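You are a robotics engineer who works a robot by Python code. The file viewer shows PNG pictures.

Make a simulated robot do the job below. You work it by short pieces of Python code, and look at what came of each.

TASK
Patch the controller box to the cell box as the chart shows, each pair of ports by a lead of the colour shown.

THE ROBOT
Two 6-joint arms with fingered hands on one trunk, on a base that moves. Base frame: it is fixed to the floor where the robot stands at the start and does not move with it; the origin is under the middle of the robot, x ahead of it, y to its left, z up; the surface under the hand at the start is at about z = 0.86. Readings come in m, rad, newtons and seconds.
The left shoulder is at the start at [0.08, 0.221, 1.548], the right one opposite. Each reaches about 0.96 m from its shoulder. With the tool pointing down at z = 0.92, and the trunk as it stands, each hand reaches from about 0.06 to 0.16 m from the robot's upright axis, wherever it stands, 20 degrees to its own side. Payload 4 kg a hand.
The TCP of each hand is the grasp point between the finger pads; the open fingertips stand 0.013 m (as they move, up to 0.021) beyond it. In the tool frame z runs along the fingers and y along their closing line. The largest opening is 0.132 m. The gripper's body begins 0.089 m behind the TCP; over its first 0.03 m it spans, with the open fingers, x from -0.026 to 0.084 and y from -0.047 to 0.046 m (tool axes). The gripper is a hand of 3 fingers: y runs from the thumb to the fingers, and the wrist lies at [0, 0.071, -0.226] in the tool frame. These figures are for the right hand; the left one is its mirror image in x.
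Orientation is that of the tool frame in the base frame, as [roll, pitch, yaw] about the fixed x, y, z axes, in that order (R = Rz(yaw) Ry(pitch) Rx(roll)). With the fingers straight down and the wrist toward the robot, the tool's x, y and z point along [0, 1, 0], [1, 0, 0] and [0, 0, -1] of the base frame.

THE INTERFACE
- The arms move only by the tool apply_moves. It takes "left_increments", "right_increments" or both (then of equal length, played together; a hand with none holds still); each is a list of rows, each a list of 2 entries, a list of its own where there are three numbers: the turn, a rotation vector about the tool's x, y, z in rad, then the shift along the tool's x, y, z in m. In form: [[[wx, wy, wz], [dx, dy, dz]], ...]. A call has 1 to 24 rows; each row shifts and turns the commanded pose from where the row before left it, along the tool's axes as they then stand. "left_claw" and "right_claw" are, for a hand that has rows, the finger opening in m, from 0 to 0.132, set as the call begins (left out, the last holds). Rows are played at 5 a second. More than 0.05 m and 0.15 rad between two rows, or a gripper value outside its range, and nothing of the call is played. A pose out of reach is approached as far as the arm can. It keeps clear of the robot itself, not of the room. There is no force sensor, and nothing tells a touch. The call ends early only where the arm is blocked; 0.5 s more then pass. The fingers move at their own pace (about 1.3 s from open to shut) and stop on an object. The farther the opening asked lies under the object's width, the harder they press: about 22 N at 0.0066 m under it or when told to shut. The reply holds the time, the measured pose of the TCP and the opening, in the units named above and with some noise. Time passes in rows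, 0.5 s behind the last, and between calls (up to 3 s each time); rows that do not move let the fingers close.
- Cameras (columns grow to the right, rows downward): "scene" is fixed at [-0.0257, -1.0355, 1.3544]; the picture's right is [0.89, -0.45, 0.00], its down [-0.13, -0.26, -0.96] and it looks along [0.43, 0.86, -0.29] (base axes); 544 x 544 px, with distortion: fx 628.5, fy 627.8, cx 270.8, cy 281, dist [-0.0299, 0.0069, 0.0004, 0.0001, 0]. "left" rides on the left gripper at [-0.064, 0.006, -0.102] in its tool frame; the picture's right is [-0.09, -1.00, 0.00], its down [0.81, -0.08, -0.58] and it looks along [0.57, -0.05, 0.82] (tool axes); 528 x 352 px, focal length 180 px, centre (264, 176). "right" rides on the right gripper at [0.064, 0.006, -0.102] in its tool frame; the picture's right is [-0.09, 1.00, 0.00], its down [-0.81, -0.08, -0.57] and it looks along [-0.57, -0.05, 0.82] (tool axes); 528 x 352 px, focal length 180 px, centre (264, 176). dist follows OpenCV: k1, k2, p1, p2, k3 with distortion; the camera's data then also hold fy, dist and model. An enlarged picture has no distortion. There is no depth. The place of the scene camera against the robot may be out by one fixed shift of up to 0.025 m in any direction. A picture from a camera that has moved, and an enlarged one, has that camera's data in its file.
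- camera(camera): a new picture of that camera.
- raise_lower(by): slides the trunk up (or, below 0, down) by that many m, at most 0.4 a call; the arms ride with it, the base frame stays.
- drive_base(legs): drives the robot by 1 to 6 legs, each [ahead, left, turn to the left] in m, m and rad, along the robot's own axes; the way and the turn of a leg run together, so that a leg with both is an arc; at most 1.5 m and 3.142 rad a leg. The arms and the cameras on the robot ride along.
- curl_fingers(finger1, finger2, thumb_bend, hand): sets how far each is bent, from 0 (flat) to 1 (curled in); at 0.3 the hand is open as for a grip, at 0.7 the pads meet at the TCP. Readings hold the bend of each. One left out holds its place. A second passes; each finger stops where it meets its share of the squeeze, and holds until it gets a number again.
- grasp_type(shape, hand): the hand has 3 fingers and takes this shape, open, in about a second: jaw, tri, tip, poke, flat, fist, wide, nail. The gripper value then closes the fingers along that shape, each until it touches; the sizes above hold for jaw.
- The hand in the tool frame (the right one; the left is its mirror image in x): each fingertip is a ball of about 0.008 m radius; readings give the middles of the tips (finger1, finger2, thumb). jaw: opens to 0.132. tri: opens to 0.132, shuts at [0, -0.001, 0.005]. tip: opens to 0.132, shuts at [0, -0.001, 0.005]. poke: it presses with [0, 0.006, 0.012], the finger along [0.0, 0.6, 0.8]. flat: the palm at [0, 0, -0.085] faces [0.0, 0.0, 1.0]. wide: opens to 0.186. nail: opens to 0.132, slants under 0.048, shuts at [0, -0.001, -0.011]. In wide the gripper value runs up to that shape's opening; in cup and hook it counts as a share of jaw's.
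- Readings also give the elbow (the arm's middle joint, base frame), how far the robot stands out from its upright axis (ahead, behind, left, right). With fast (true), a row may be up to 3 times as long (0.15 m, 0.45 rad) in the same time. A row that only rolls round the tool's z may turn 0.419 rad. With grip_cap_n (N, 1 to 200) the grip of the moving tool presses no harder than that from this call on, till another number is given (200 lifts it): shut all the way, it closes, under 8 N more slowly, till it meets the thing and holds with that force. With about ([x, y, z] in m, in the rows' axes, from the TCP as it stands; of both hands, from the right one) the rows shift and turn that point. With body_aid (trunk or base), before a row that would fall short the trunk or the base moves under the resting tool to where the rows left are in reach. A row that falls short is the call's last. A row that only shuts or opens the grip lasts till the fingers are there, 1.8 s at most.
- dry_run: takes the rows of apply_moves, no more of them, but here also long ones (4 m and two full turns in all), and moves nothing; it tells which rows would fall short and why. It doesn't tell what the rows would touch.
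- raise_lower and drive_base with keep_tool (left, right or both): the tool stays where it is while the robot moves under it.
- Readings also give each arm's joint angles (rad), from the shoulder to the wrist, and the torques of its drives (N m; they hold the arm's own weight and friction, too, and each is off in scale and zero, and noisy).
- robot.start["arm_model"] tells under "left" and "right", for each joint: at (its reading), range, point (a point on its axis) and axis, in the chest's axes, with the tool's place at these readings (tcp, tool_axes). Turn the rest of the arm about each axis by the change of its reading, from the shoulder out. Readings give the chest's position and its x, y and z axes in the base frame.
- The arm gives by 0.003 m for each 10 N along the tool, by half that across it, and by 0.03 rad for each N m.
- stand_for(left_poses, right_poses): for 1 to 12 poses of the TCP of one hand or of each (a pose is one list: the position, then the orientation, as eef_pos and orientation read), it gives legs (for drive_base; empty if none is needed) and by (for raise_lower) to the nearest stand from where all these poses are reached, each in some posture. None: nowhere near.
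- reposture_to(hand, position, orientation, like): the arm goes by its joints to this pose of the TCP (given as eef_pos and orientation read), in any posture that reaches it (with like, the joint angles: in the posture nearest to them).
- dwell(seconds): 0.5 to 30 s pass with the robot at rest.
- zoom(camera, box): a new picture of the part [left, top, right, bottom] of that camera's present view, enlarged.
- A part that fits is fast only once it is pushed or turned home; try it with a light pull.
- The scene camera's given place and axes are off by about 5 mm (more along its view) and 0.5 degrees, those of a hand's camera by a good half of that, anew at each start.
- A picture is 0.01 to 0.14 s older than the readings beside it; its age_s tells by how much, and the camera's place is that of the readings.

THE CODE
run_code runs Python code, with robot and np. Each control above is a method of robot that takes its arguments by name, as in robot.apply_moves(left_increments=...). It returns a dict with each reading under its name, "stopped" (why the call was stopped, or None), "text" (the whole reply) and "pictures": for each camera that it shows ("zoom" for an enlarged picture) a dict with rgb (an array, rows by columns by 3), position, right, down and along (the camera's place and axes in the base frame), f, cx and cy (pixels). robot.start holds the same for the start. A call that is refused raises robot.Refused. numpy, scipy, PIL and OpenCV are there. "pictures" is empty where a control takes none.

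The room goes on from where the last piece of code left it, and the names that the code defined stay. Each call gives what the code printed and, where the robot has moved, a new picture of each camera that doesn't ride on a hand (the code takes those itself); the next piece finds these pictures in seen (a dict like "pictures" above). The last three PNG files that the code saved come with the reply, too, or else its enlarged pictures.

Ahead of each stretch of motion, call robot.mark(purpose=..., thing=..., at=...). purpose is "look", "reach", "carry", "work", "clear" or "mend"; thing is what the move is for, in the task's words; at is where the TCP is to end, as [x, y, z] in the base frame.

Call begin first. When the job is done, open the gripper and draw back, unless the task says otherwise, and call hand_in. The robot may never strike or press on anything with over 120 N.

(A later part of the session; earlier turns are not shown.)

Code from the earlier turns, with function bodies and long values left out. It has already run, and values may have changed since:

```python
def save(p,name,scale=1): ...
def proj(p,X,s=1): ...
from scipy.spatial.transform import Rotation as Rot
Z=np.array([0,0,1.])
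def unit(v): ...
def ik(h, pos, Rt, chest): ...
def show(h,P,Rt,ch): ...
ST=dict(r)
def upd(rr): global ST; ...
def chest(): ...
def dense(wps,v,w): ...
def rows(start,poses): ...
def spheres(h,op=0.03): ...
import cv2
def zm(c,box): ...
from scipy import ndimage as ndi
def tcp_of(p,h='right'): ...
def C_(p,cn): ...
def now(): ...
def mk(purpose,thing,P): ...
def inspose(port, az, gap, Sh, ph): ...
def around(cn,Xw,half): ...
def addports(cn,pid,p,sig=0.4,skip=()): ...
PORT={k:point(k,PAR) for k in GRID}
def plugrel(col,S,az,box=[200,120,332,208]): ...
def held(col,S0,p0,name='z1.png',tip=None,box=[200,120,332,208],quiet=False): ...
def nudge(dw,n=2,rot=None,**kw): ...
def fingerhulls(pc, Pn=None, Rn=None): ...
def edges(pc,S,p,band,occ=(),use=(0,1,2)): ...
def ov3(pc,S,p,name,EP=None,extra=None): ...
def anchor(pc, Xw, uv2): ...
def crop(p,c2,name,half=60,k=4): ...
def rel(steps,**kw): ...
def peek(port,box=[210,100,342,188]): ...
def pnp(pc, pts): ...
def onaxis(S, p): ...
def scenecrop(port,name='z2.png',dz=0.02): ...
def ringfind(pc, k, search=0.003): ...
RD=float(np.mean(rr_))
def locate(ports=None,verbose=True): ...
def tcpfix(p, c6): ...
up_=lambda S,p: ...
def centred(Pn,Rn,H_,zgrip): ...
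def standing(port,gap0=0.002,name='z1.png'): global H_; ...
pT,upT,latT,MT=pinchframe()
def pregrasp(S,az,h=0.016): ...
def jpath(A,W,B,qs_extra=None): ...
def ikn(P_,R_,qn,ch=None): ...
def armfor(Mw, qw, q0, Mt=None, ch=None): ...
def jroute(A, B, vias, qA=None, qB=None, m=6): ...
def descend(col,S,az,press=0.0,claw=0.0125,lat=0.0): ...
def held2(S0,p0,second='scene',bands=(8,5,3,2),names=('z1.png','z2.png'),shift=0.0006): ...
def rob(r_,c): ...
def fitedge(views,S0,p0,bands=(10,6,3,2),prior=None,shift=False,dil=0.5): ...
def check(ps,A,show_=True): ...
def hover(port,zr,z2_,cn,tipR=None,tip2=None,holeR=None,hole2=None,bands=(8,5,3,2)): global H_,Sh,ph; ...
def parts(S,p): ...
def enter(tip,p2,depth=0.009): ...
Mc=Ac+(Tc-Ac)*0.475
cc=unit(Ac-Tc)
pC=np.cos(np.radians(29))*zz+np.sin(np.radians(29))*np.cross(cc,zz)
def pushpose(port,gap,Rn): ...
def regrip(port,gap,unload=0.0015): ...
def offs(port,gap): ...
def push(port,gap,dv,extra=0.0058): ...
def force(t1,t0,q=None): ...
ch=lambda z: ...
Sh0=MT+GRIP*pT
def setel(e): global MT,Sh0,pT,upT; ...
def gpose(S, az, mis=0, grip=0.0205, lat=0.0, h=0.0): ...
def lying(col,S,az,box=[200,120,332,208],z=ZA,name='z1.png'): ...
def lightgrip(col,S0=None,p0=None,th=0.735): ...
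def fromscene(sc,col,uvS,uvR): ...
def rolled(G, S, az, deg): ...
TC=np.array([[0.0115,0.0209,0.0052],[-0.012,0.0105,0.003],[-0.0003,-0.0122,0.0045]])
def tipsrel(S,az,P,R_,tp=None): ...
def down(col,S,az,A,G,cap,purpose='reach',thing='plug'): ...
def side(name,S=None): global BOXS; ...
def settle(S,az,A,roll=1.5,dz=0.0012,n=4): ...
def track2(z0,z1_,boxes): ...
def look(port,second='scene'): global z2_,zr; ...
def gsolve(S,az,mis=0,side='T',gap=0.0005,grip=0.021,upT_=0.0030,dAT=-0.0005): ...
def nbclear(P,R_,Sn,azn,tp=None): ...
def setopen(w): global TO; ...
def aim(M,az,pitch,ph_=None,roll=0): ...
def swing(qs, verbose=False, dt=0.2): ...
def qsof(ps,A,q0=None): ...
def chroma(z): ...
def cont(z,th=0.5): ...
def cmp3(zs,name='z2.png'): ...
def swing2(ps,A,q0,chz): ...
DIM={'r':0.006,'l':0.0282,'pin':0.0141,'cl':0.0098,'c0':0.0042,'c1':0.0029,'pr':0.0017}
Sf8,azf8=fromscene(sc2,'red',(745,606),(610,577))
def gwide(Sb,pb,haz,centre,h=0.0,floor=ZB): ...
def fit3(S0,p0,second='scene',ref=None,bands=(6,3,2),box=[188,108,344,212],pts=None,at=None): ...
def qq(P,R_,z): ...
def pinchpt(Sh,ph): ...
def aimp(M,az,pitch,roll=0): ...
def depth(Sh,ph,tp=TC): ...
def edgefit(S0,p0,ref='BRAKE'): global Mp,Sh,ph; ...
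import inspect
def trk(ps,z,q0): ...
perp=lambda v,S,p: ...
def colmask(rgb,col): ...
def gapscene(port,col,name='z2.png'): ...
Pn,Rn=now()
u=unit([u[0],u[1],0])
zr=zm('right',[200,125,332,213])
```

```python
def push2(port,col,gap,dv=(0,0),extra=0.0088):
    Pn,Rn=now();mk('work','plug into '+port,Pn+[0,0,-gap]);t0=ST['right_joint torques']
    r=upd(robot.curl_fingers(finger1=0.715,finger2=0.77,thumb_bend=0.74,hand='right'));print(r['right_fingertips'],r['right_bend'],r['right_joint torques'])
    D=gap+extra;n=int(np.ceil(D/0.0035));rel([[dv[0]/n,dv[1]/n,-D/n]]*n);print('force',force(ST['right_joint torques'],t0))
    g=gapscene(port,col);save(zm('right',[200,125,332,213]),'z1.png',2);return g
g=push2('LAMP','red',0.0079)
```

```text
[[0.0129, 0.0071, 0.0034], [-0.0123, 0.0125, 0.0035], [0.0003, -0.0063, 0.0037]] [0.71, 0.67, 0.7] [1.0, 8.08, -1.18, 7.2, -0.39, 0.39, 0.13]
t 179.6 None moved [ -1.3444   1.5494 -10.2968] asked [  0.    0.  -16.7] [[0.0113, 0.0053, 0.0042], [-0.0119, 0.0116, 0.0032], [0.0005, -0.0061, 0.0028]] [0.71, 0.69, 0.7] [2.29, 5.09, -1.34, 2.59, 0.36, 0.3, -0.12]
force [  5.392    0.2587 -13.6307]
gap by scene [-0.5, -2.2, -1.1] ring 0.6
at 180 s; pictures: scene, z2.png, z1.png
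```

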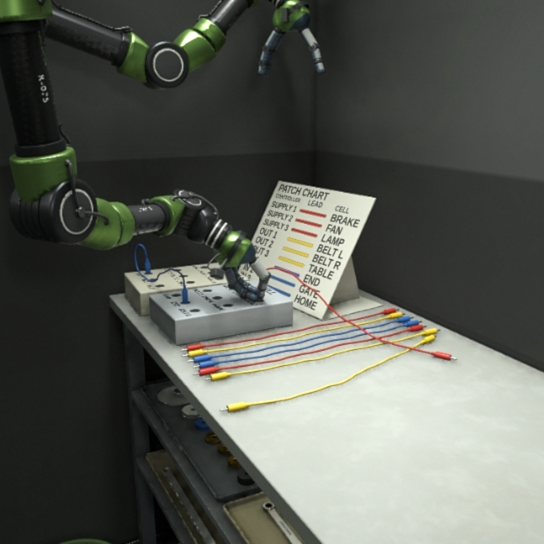

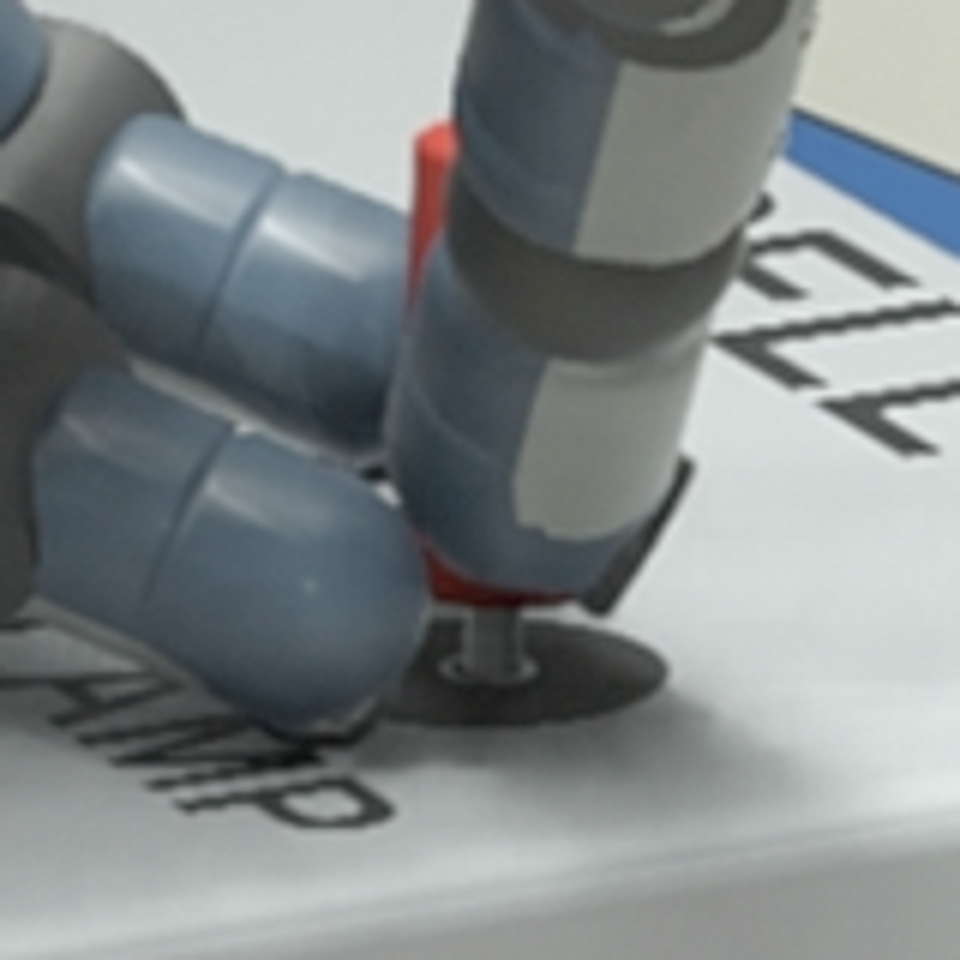

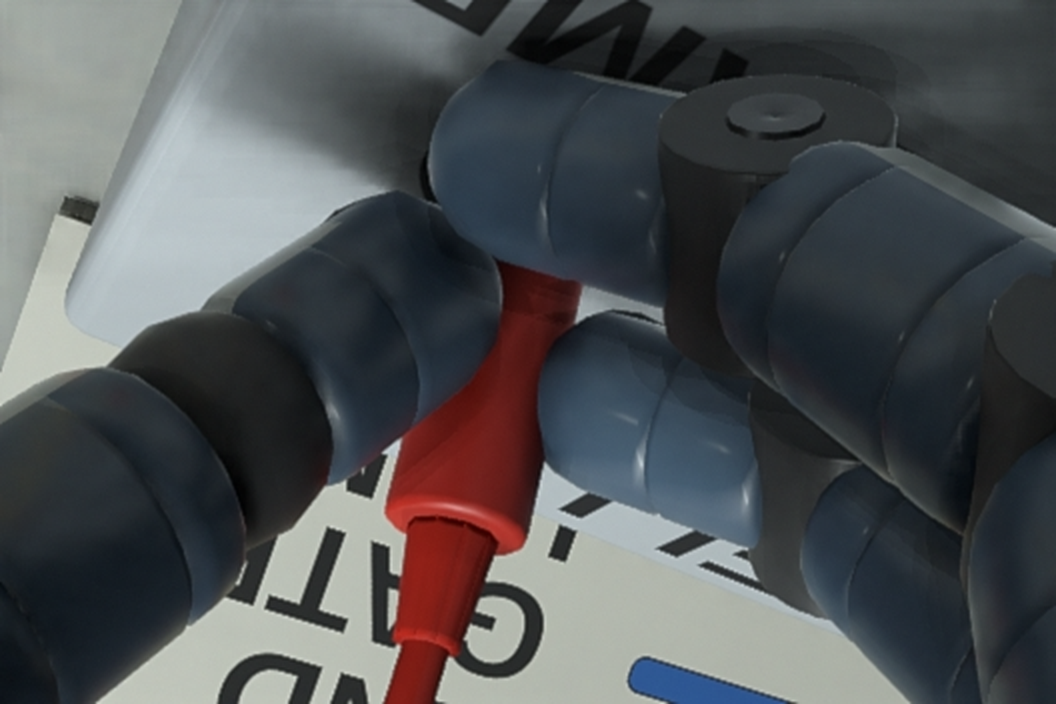

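```python
Pn,Rn=now();mk('mend','plug into LAMP',Pn+[0.001,0,0.019])
rel([[0,0,0.003],[0,0,0.003]])
rel([[0,0,0.0015],[0.0005,0,0.006],[0.0005,0,0.008],[0,0,0.004]],right_claw=0.024)
gap=gapscene('LAMP','red');zr=zm('right',[200,125,332,213]);save(zr,'z1.png',2)
zs_=around('scene',PORT['LAMP']+[0,0,0.03],45.5);crop(zs_,proj(C_(zs_,'scene'),PORT['LAMP']+[0,0,0.03],2),'z2.png',240,2)
```

```text
t 180.4 None moved [-1.1879 -0.3613  0.9748] asked [0. 0. 6.] [[0.0113, 0.0053, 0.0042], [-0.0119, 0.0116, 0.0032], [0.0005, -0.0061, 0.0028]] [0.71, 0.69, 0.7] [1.91, 8.94, -1.35, 7.58, -0.72, 0.67, 0.29]
t 181.8 None moved [ 3.1611 -1.8833 17.4203] asked [ 1.   0.  19.5] [[0.0122, 0.0194, 0.0051], [-0.0115, 0.0219, 0.0059], [0.0001, -0.0218, 0.0034]] [0.63, 0.62, 0.62] [1.3, 8.51, -1.18, 7.91, -0.73, 0.29, 0.14]
gap by scene [5.9, 5.5, 5.7] ring 0.94
at 182 s; pictures: scene, z1.png, z2.png
```

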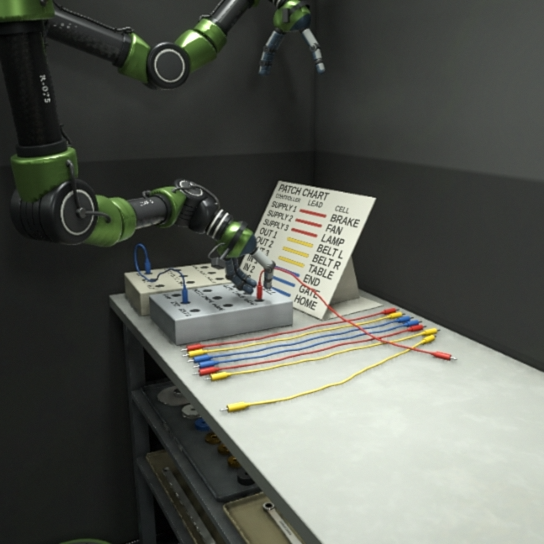

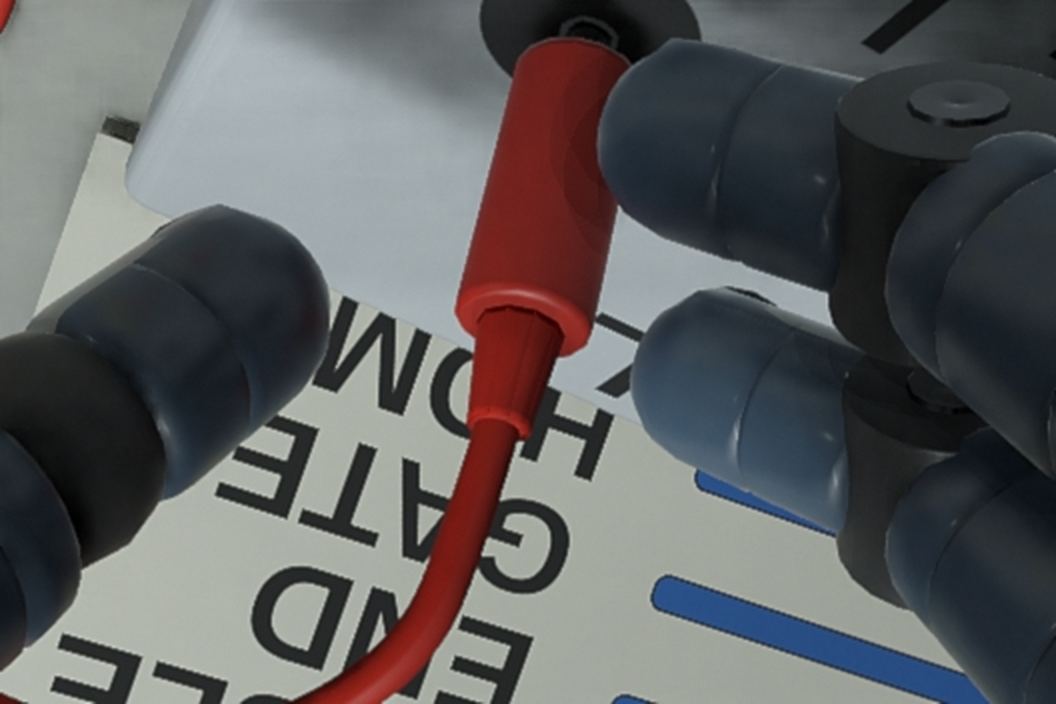

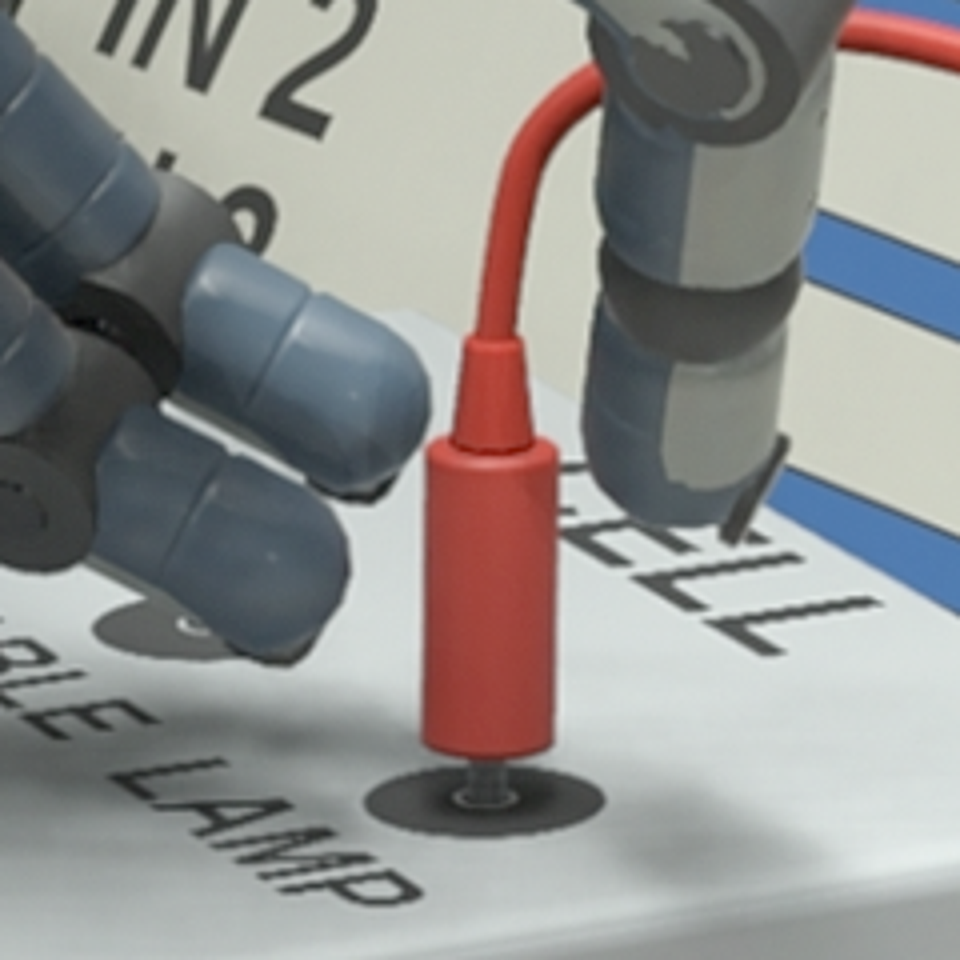

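```python
def upright(port,gap,box=[200,100,332,210],second='scene',bands=(8,5,3,2)):
    # standing plug from two views; gives its shoulder and axis, and the hand pose that goes with them
    H=PORT[port];z_=zm('right',box);r0=C_(z_,'right');s0=C_(around(second,H+[0,0,0.025],45.5 if second=='scene' else 44),second)
    fr=ringfind(r0,port,0.004);fs=ringfind(s0,port,0.004)
    rc=anchor(r0,H,fr[0]);sc=anchor(s0,H,fs[0]);Pn,Rn=tcp_of(z_);Pn=Pn+rc['position']-r0['position']
    prior=lambda S,p:(S+p*(S[2]-H[2]+0.003)-H)[:2]/0.0002
    S2,p2,EP,e,sh,pp=fitedge([(rc,fingerhulls(rc,Pn,Rn),1),(sc,fingerhulls(sc,Pn,Rn),1)],H+[0,0,gap],-Z,bands=bands,prior=prior)
    ov3(pp[0],S2,p2,'z1.png',EP[0],extra=H);ov3(pp[1],S2,p2,'z2.png',EP[1],extra=H)
    print('rings %.2f %.2f'%(fr[1],fs[1]),'S',(S2-H)*1e3,'p',p2,'fit %.2f'%e,[[len(a) for j,a in ep] for ep in EP],'anchor shift',(rc['position']-r0['position'])*1e3)
    return S2,p2,Pn,Rn
S5,p5,Pn,Rn=upright('LAMP',0.0053)
tp=np.array(ST['right_fingertips']);print((Pn+tp@Rn.T-PORT['LAMP'])*1e3,(Pn+Rn@Mc-PORT['LAMP'])*1e3)
c6,zw=locate();P6,R6=tcpfix(zw,c6);print((P6+R6@Mc-PORT['LAMP'])*1e3);P0,R0=now();print((P0+R0@Mc-PORT['LAMP'])*1e3,Rn@cc,Rn@pC)
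```

```text
rings 0.64 0.94 S [0.4317 0.0618 5.2602] p [-0.033  -0.0122 -0.9994] fit 0.17 [[55, 14, 8], [70, 17, 10]] anchor shift [0.2115 0.4335 0.3909]
[[-20.8176   1.9037  24.9152]
 [ -5.1692  17.6486  33.6217]
 [  8.6254 -24.8027  41.2436]] [ 1.0966 -2.5872 38.1769]
ports ['BRAKE', 'HOME'] [ 0.0003  0.0003  0.001  -0.0001 -0.0005  0.0003] res 0.3
[ 1.7158 -2.3443 37.554 ]
[ 0.885  -3.0207 37.7859] [-0.1122  0.9937 -0.0008] [-0.0014 -0.001  -1.    ]
at 182 s; pictures: z1.png, z2.png
```

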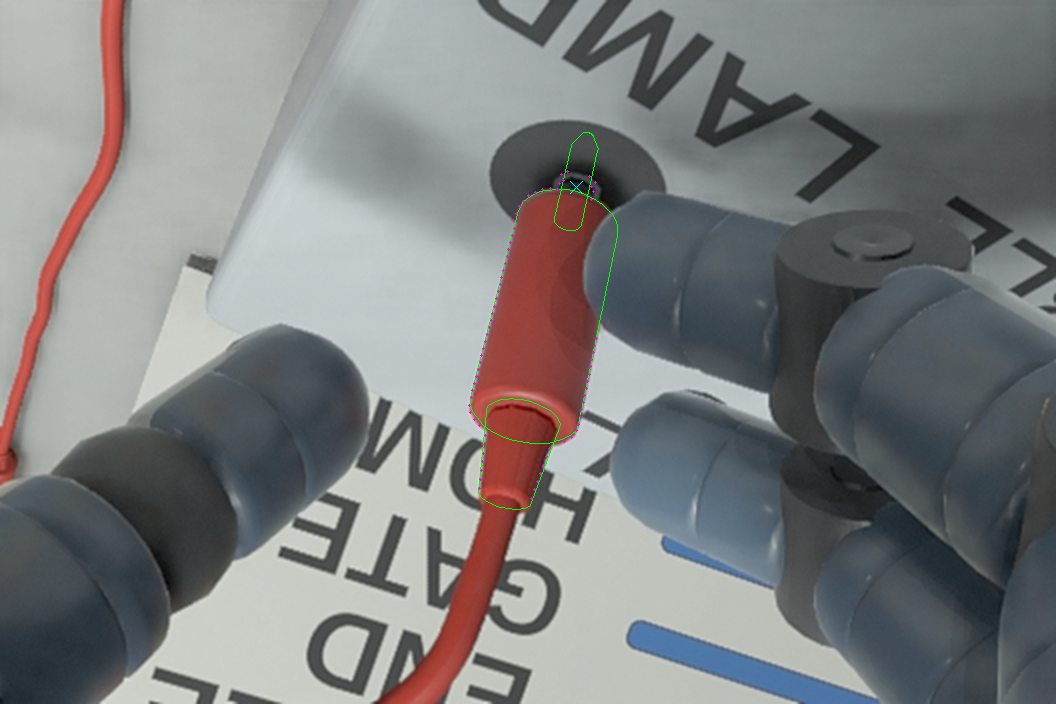

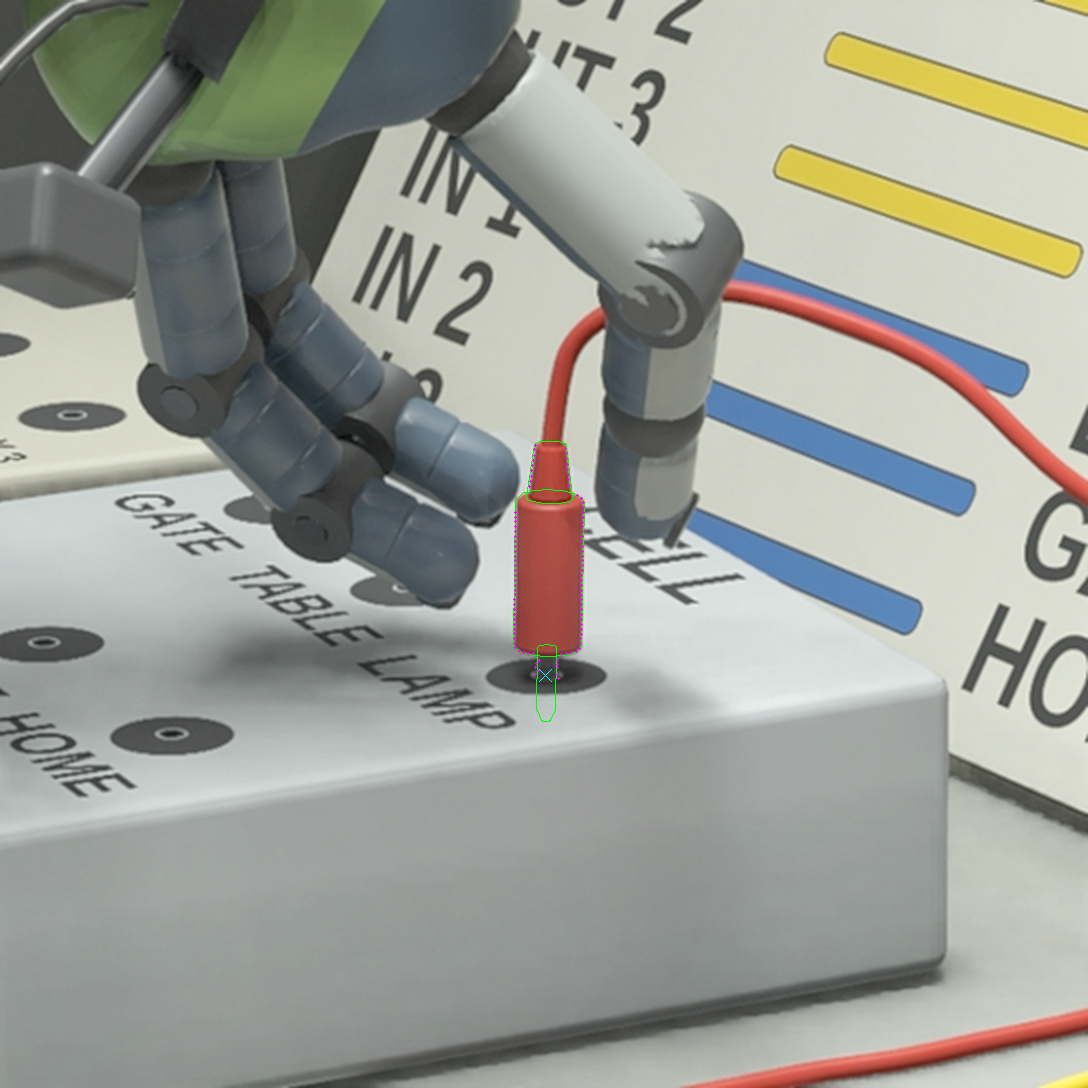

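```python
mk('work','plug into LAMP',Pn+[0,0.002,-0.005])
nudge([-0.0004,0.002,0.001],n=1);t0=ST['right_joint torques']
r=upd(robot.curl_fingers(finger1=0.63,finger2=0.77,thumb_bend=0.74,hand='right'));print(r['right_fingertips'],r['right_bend'],force(r['right_joint torques'],t0))
def peek(port,col):
    g=gapscene(port,col);save(zm('right',[200,110,332,198]),'z1.png',2)
    zs_=around('scene',PORT[port]+[0,0,0.03],45.5);crop(zs_,proj(C_(zs_,'scene'),PORT[port]+[0,0,0.025],2),'z2.png',240,2);return g
g=peek('LAMP','red')
```

```text
t 182.4 None moved [-0.0448  2.7468  2.0548] [[0.0122, 0.0194, 0.0051], [-0.0121, 0.0199, 0.0047], [0.0001, -0.0218, 0.0034]] [0.63, 0.63, 0.62] [0.85, 9.01, -1.29, 8.04, -0.66, 0.25, 0.12]
[[0.0122, 0.0194, 0.0051], [-0.0116, 0.01, 0.0019], [-0.0006, -0.0073, 0.0031]] [0.63, 0.7, 0.71] [ 0.7672 -0.608  -3.0593]
gap by scene [5.5, 5.5, 5.6] ring 0.93
at 183 s; pictures: scene, z1.png, z2.png
```

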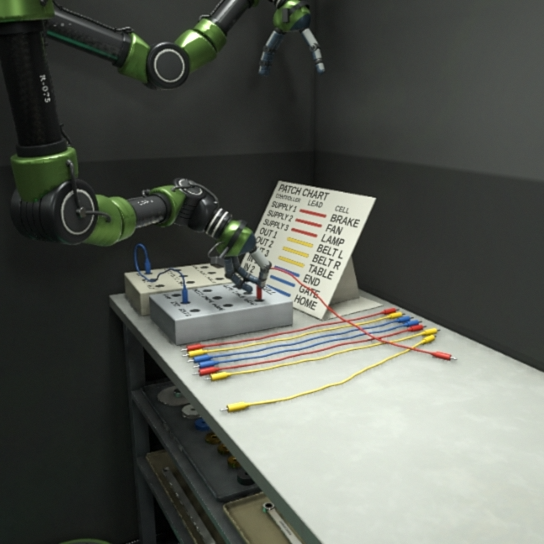

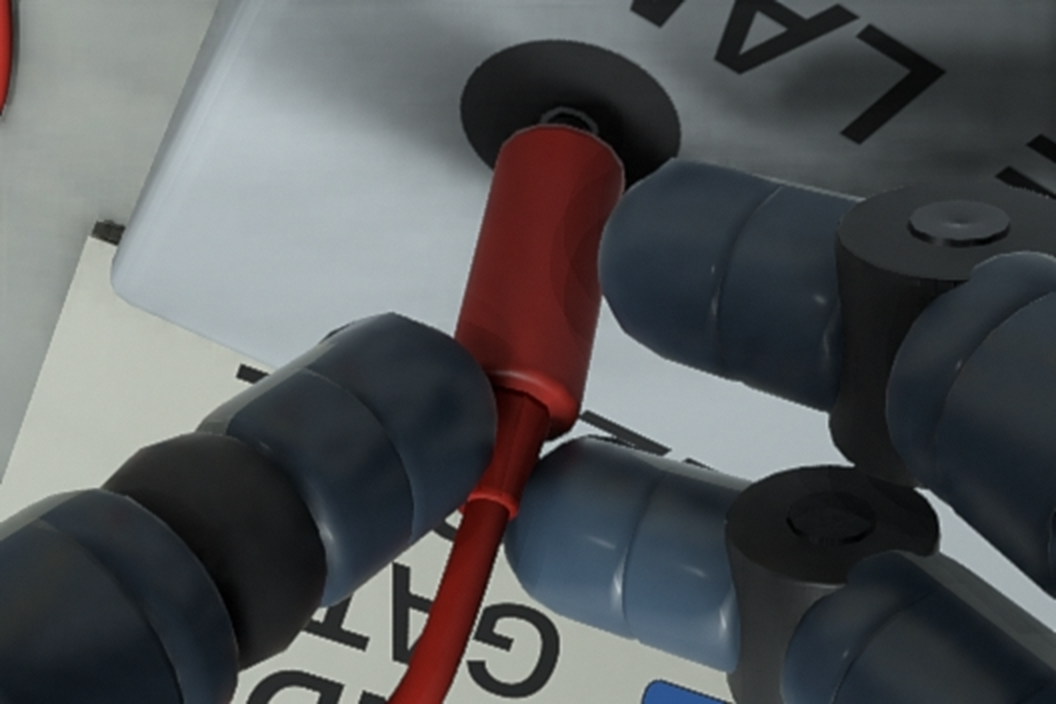

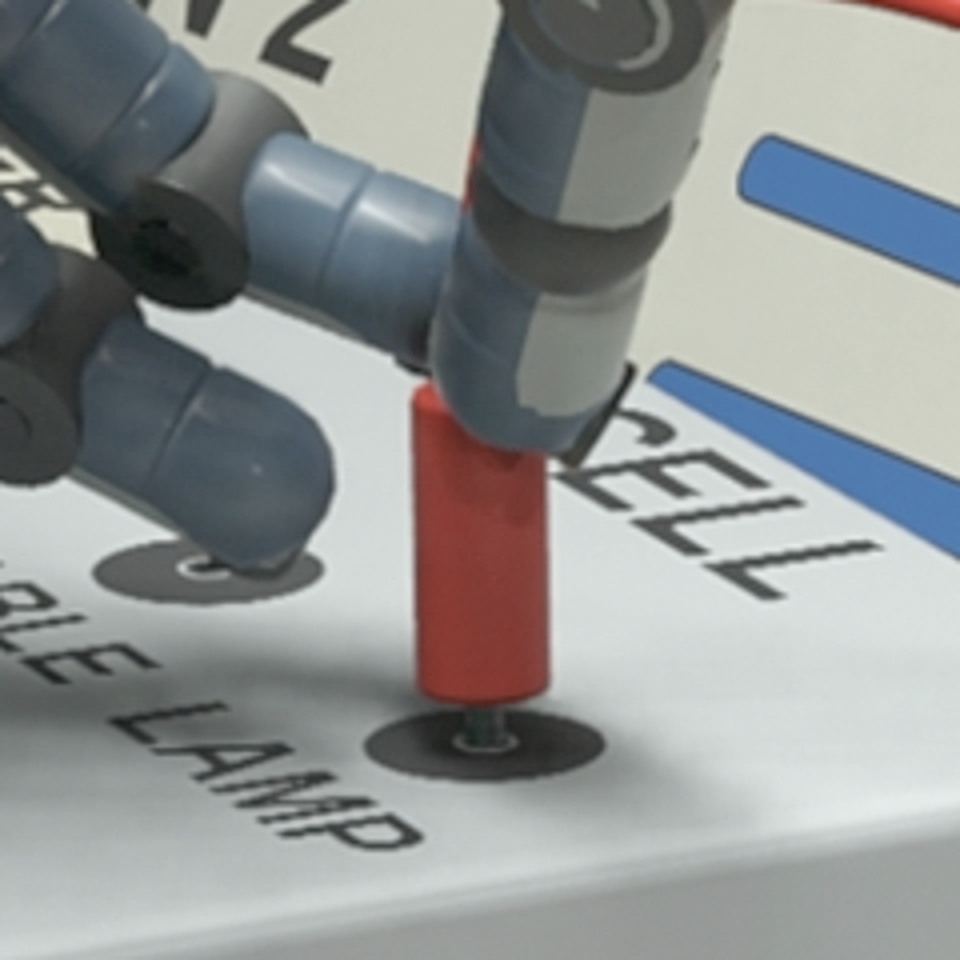

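```python
t0=ST['right_joint torques']
rel([[0,0,-0.003]]*4);print(force(ST['right_joint torques'],t0));g=peek('LAMP','red')
```

```text
t 184.5 None moved [ 2.4038 -0.227  -6.7067] asked [  0.   0. -12.] [[0.0122, 0.0194, 0.0051], [-0.0114, 0.0095, 0.0024], [-0.0006, -0.0073, 0.0031]] [0.63, 0.7, 0.72] [1.1, 1.88, -1.23, 2.03, 0.82, -0.26, -0.42]
[  0.957    0.4399 -11.4127]
gap by scene [-0.0, -0.2, -0.2] ring 0.83
at 185 s; pictures: scene, z1.png, z2.png
```

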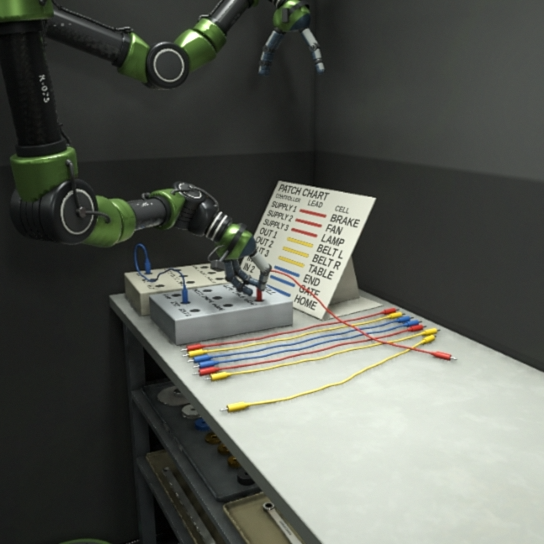

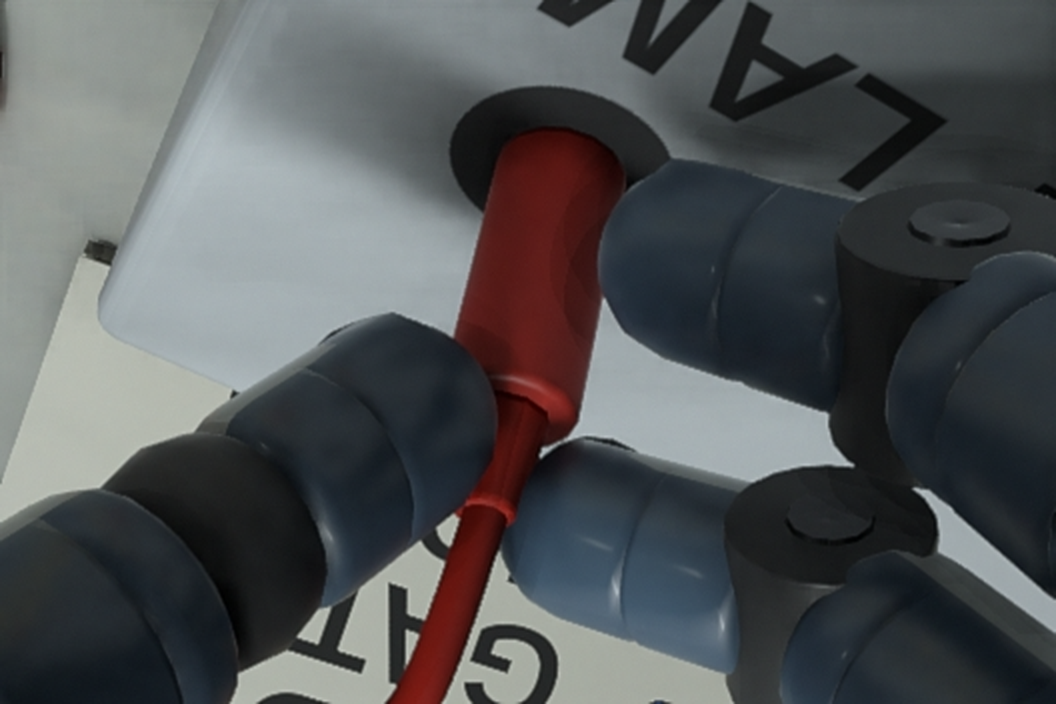

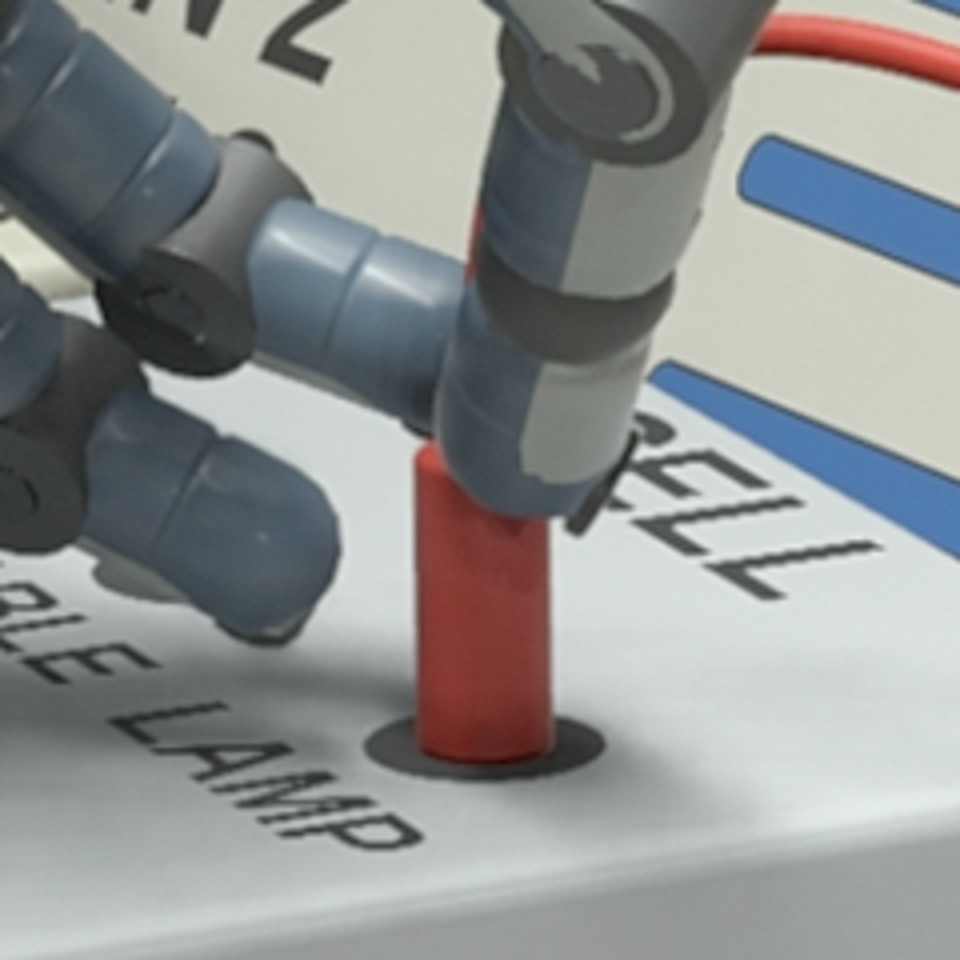

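```python
rel([[0,0,0.0032]]*3);print(force(ST['right_joint torques'],t0));g=gapscene('LAMP','red','z1.png')
zs_=around('scene',np.array([0.78,-0.19,0.865]),45.5);save(zs_,'z2.png',2);sc=C_(zs_,'scene');print(proj(sc,Sf8,2))
zs2=zm('scene',[230,220,500,420]);save(zs2,'z3.png',2)
```

```text
t 186.5 None moved [-0.1456 -1.0594  3.9634] asked [0.  0.  9.6] [[0.0122, 0.0194, 0.0051], [-0.0114, 0.0095, 0.0024], [-0.0003, -0.0049, 0.003]] [0.63, 0.71, 0.71] [0.65, 10.75, -1.2, 10.66, -1.38, 0.59, 0.37]
[-1.2331  0.6366  8.8965]
gap by scene [-0.1, -0.1, -0.1] ring 0.83
[636.2503 557.4282]
at 187 s; pictures: scene, z1.png, z2.png, z3.png
```

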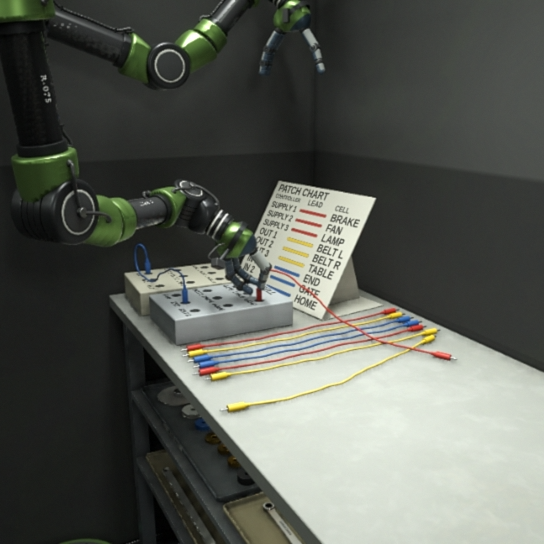

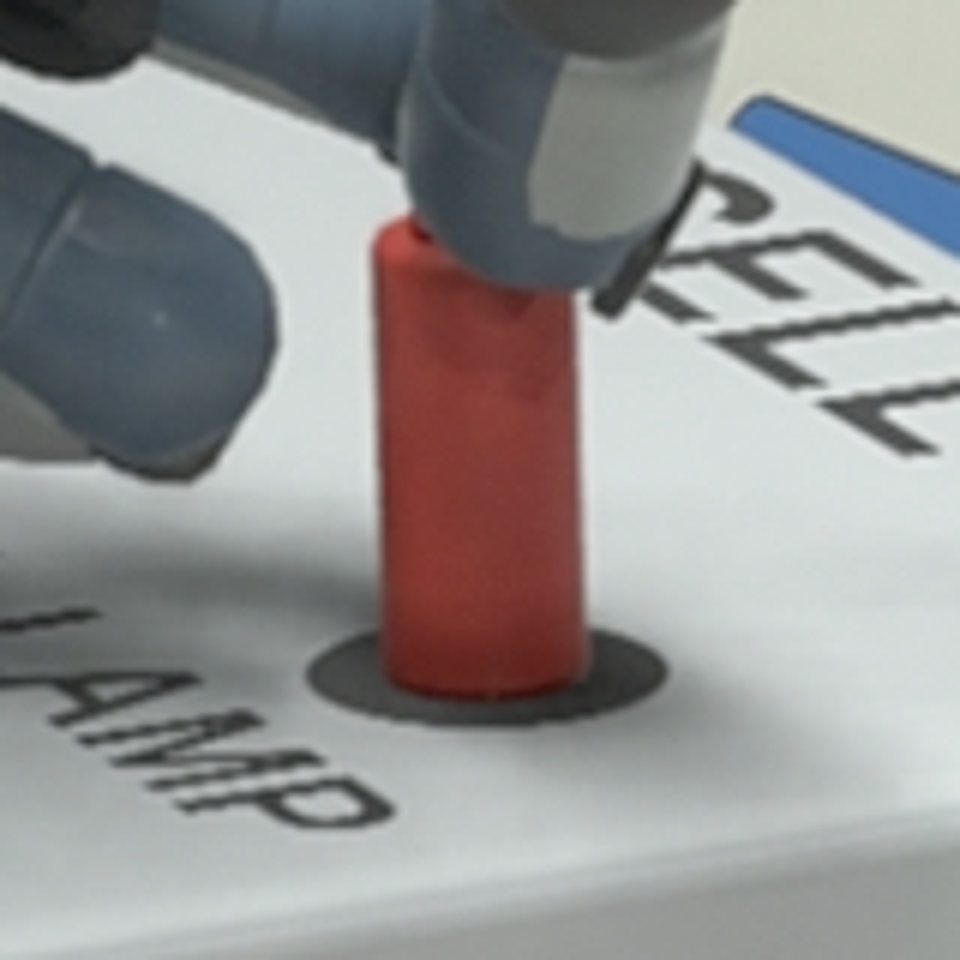

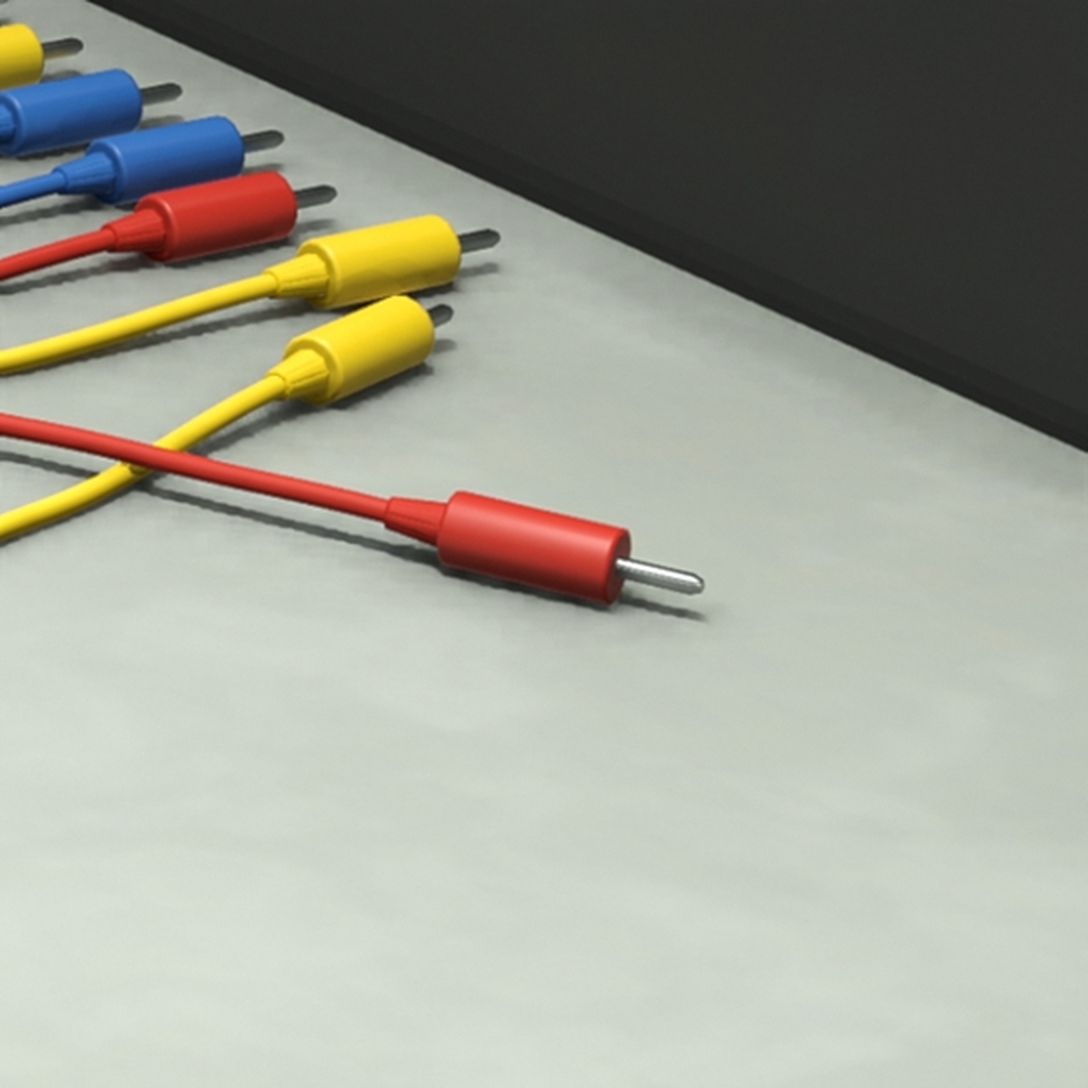

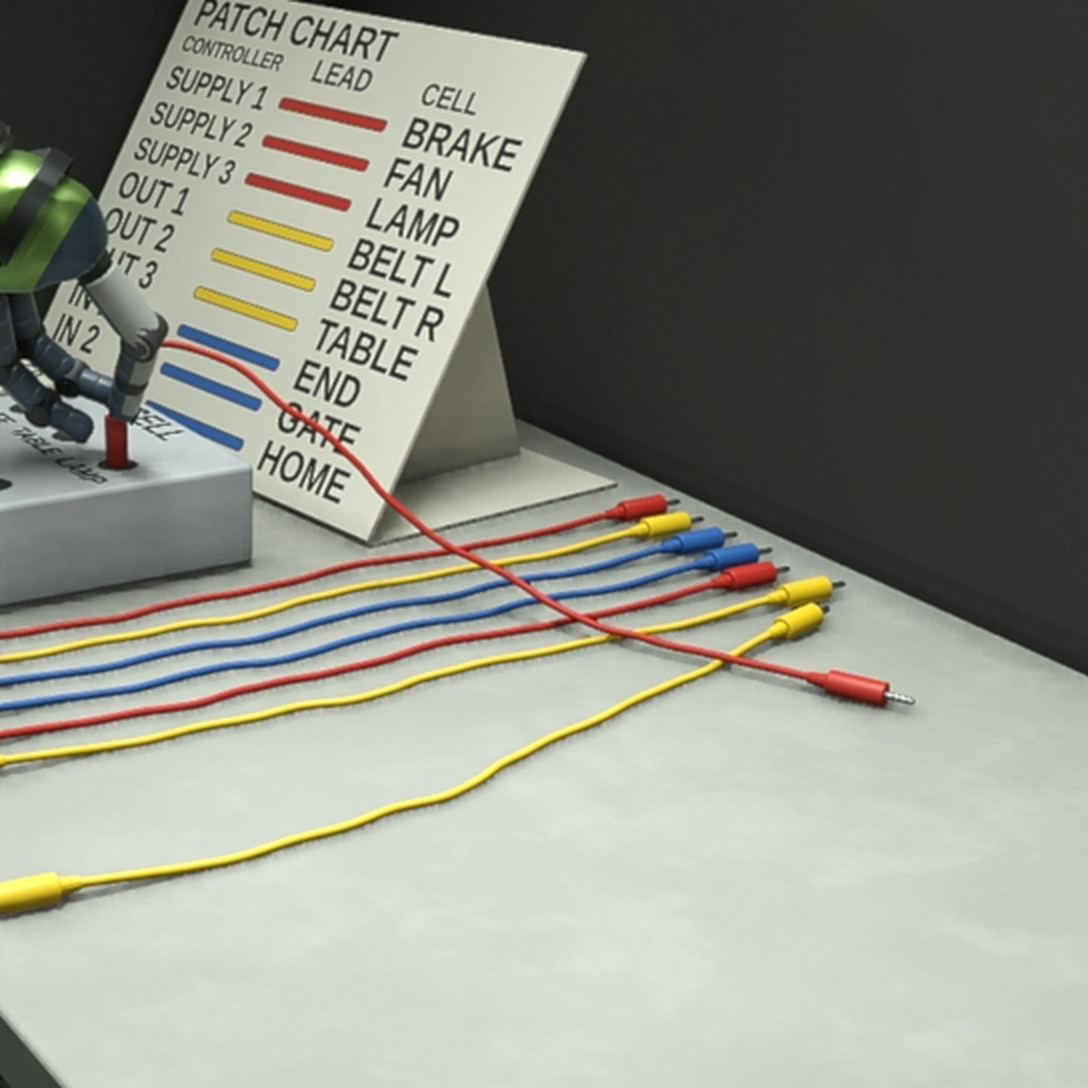

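```python
Sf8,azf8=fromscene(sc,'red',(618,566),(445,528))
setel(40);setopen(0.018)
for el in (35,40,48):
    setel(el)
    for mis in (0,):
        G=gsolve(Sf8,azf8,mis,'C')
        for z in (1.36,1.42,1.46,1.50): print(el,z,show('right',*G,ch(z)))
setel(40)
for azl in (-45,-70,-90,-110,-135,-160,180):
    B=inspose('SUPPLY 3',azl,0.013,Sh0,pT)
    for z in (1.40,1.46,1.52): print(azl,z,show('right',*B,ch(z)))
print(ST['right_joint angles'],ST['left_eef_pos'],ST['left_elbow'],ST['left_joint angles'])
```

```text
red [ 0.7817 -0.2068] -59.38233186383052 fit 1.19/43
35 1.36 [ 0.05  0.48  1.14 -0.09 -0.76  1.85] m=1.11 | [ 0.05  0.48  1.14  3.05  0.76 -1.29] m=-0.19
35 1.42 [ 0.05  0.52  0.91 -0.12 -0.57  1.89] m=0.88 | [ 0.05  0.52  0.91  3.02  0.57 -1.25] m=-0.16
35 1.46 [ 0.05  0.58  0.68 -0.17 -0.4   1.94] m=0.65 | [ 0.05  0.58  0.68  2.98  0.4  -1.2 ] m=-0.11
35 1.5 far
40 1.36 [ 0.07  0.51  1.15  0.   -0.83  1.82] m=1.11 | [ 0.07  0.51  1.15 -3.14  0.83 -1.32] m=-0.28
40 1.42 [ 0.07  0.53  0.93  0.   -0.64  1.82] m=0.89 | [ 0.07  0.53  0.93 -3.14  0.64 -1.32] m=-0.27
40 1.46 [ 0.07  0.59  0.71  0.01 -0.48  1.82] m=0.68 | [ 0.07  0.59  0.71 -3.14  0.48 -1.32] m=-0.27
40 1.5 far
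48 1.36 [ 0.11  0.55  1.13  0.14 -0.93  1.8 ] m=1.07 | [ 0.11  0.55  1.13 -3.    0.93 -1.34] m=-0.14
48 1.42 [ 0.11  0.57  0.92  0.17 -0.75  1.76] m=0.88 | [ 0.11  0.57  0.92 -2.97  0.75 -1.38] m=-0.11
48 1.46 [ 0.11  0.62  0.71  0.21 -0.59  1.71] m=0.68 | [ 0.11  0.62  0.71 -2.93  0.59 -1.43] m=-0.07
48 1.5 far
-45 1.4 [-0.38  0.55  1.17  1.09 -1.35  2.54] m=0.46 | [-0.38  0.55  1.17 -2.05  1.35 -0.6 ] m=0.65
-45 1.46 [-0.38  0.56  0.98  1.13 -1.27  2.38] m=0.63 | [-0.38  0.56  0.98 -2.01  1.27 -0.77] m=0.73
-45 1.52 [-0.38  0.63  0.69  1.21 -1.18  2.15] m=0.65 | [-0.38  0.63  0.69 -1.93  1.18 -0.99] m=0.65
-70 1.4 [-0.4   0.32  1.54  0.85 -1.05  2.93] m=0.07 | [-0.4   0.32  1.54 -2.3   1.05 -0.21] m=0.57
-70 1.46 [-0.4   0.3   1.38  0.93 -0.94  2.77] m=0.23 | [-0.4   0.3   1.38 -2.21  0.94 -0.37] m=0.65
-70 1.52 [-0.4   0.32  1.19  1.05 -0.84  2.58] m=0.42 | [-0.4   0.32  1.19 -2.09  0.84 -0.56] m=0.77
-90 1.4 [-0.48  0.18  1.73  0.45 -0.84 -2.91] m=0.09 | [-0.48  0.18  1.73 -2.69  0.84  0.23] m=0.17
-90 1.46 [-0.48  0.16  1.58  0.53 -0.69 -3.02] m=-0.02 | [-0.48  0.16  1.58 -2.61  0.69  0.12] m=0.25
-90 1.52 [-0.48  0.16  1.4   0.67 -0.55  3.09] m=-0.09 | [-0.48  0.16  1.4  -2.47  0.55 -0.05] m=0.39
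-110 1.4 [-0.62  0.1   1.83 -0.16 -0.79 -2.29] m=0.72 | [-0.62  0.1   1.83  2.99  0.79  0.86] m=-0.12
-110 1.46 [-0.62  0.08  1.68 -0.19 -0.63 -2.24] m=0.76 | [-0.62  0.08  1.68  2.95  0.63  0.9 ] m=-0.09
-110 1.52 [-0.62  0.08  1.51 -0.25 -0.46 -2.17] m=0.84 | [-0.62  0.08  1.51  2.89  0.46  0.98] m=-0.02
-135 1.4 [-0.81  0.12  1.81 -0.79 -1.07 -1.63] m=0.76 | [-0.81  0.12  1.81  2.35  1.07  1.51] m=0.51
-135 1.46 [-0.81  0.09  1.67 -0.87 -0.96 -1.48] m=0.90 | [-0.81  0.09  1.67  2.27  0.96  1.66] m=0.59
-135 1.52 [-0.81  0.09  1.49 -0.98 -0.85 -1.3 ] m=1.05 | [-0.81  0.09  1.49  2.16  0.85  1.84] m=0.70
-160 1.4 [-0.96  0.25  1.64 -1.09 -1.49 -1.26] m=0.51 | [-0.96  0.25  1.64  2.05  1.49  1.88] m=0.51
-160 1.46 [-0.96  0.23  1.49 -1.11 -1.42 -1.11] m=0.59 | [-0.96  0.23  1.49  2.03  1.42  2.03] m=0.59
-160 1.52 [-0.96  0.24  1.3  -1.14 -1.34 -0.95] m=0.67 | [-0.96  0.24  1.3   2.    1.34  2.2 ] m=0.67
180 1.4 [-1.01  0.41  1.4  -1.18 -1.81 -1.03] m=0.19 | [-1.01  0.41  1.4   1.96  1.81  2.11] m=0.19
180 1.46 [-1.01  0.4   1.24 -1.15 -1.75 -0.87] m=0.26 | [-1.01  0.4   1.24  1.99  1.75  2.27] m=0.26
180 1.52 [-1.01  0.43  1.02 -1.13 -1.67 -0.7 ] m=0.34 | [-1.01  0.43  1.02  2.01  1.67  2.45] m=0.34
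[-0.625, 0.005, 0.0, 1.564, -1.0, -1.274, -1.241] [0.7409, 0.3502, 1.4093] [0.4328, 0.4002, 1.4146] [0.026, 1.094, 0.0, 1.292, 0.586, -1.874, 2.513]
at 187 s; pictures: none, as the robot has not moved
```

```python
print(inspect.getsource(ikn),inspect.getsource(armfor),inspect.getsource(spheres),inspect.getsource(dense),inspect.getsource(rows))
setel(40);setopen(0.018)
G=gsolve(Sf8,azf8,0,'C');print(tipsrel(Sf8,azf8,*G),tipsrel(Sf8,azf8,*G,tp=TC))
A=now();dzT=1.45-ST['chest position'][2];print(dzT)
A1=(A[0]-0.035*A[1][:,2]+[0,0,0.012],A[1])
B=(G[0]+[0,0,0.022-dzT],G[1])
qA=ikn(*A1,np.array(ST['right_joint angles']));qB=[s[0] for s in ik('right',*B,chest())];print(qA,qB)
```

```text
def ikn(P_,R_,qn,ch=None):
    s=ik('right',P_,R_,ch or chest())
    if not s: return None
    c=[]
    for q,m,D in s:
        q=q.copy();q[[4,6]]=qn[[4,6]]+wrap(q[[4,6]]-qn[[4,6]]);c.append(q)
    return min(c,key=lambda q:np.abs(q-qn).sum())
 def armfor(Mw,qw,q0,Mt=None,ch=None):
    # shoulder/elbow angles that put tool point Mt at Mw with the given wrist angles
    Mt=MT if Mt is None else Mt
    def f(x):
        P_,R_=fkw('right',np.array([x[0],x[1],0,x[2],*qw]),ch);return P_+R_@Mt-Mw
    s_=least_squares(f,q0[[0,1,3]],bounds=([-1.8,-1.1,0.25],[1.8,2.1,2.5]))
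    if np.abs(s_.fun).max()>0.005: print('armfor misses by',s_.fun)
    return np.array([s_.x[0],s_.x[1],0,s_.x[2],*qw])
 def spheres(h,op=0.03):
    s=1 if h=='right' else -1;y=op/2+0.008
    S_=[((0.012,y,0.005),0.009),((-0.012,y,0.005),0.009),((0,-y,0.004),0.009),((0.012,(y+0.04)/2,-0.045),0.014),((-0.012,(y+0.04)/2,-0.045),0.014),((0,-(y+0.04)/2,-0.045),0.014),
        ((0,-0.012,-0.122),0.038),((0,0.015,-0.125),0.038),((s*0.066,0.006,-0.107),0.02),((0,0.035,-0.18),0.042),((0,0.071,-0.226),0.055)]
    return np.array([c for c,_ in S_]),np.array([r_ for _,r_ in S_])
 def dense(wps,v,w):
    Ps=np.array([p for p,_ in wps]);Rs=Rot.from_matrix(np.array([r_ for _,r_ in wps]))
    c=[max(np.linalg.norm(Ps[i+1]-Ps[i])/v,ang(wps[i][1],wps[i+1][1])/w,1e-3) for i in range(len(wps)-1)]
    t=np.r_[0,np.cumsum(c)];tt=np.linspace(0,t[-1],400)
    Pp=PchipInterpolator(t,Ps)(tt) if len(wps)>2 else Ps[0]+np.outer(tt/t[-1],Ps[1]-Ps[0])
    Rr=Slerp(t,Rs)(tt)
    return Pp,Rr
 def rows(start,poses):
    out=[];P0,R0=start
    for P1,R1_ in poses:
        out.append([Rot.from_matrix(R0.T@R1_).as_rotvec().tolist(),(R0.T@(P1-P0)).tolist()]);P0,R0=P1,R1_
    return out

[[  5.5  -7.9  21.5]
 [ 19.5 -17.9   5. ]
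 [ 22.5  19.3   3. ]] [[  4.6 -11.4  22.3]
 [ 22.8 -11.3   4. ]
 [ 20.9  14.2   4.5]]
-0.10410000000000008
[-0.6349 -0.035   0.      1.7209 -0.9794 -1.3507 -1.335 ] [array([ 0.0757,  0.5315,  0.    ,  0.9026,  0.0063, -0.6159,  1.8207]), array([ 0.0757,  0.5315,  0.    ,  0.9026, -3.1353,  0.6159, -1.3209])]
at 187 s; pictures: 841_zoom.png
```

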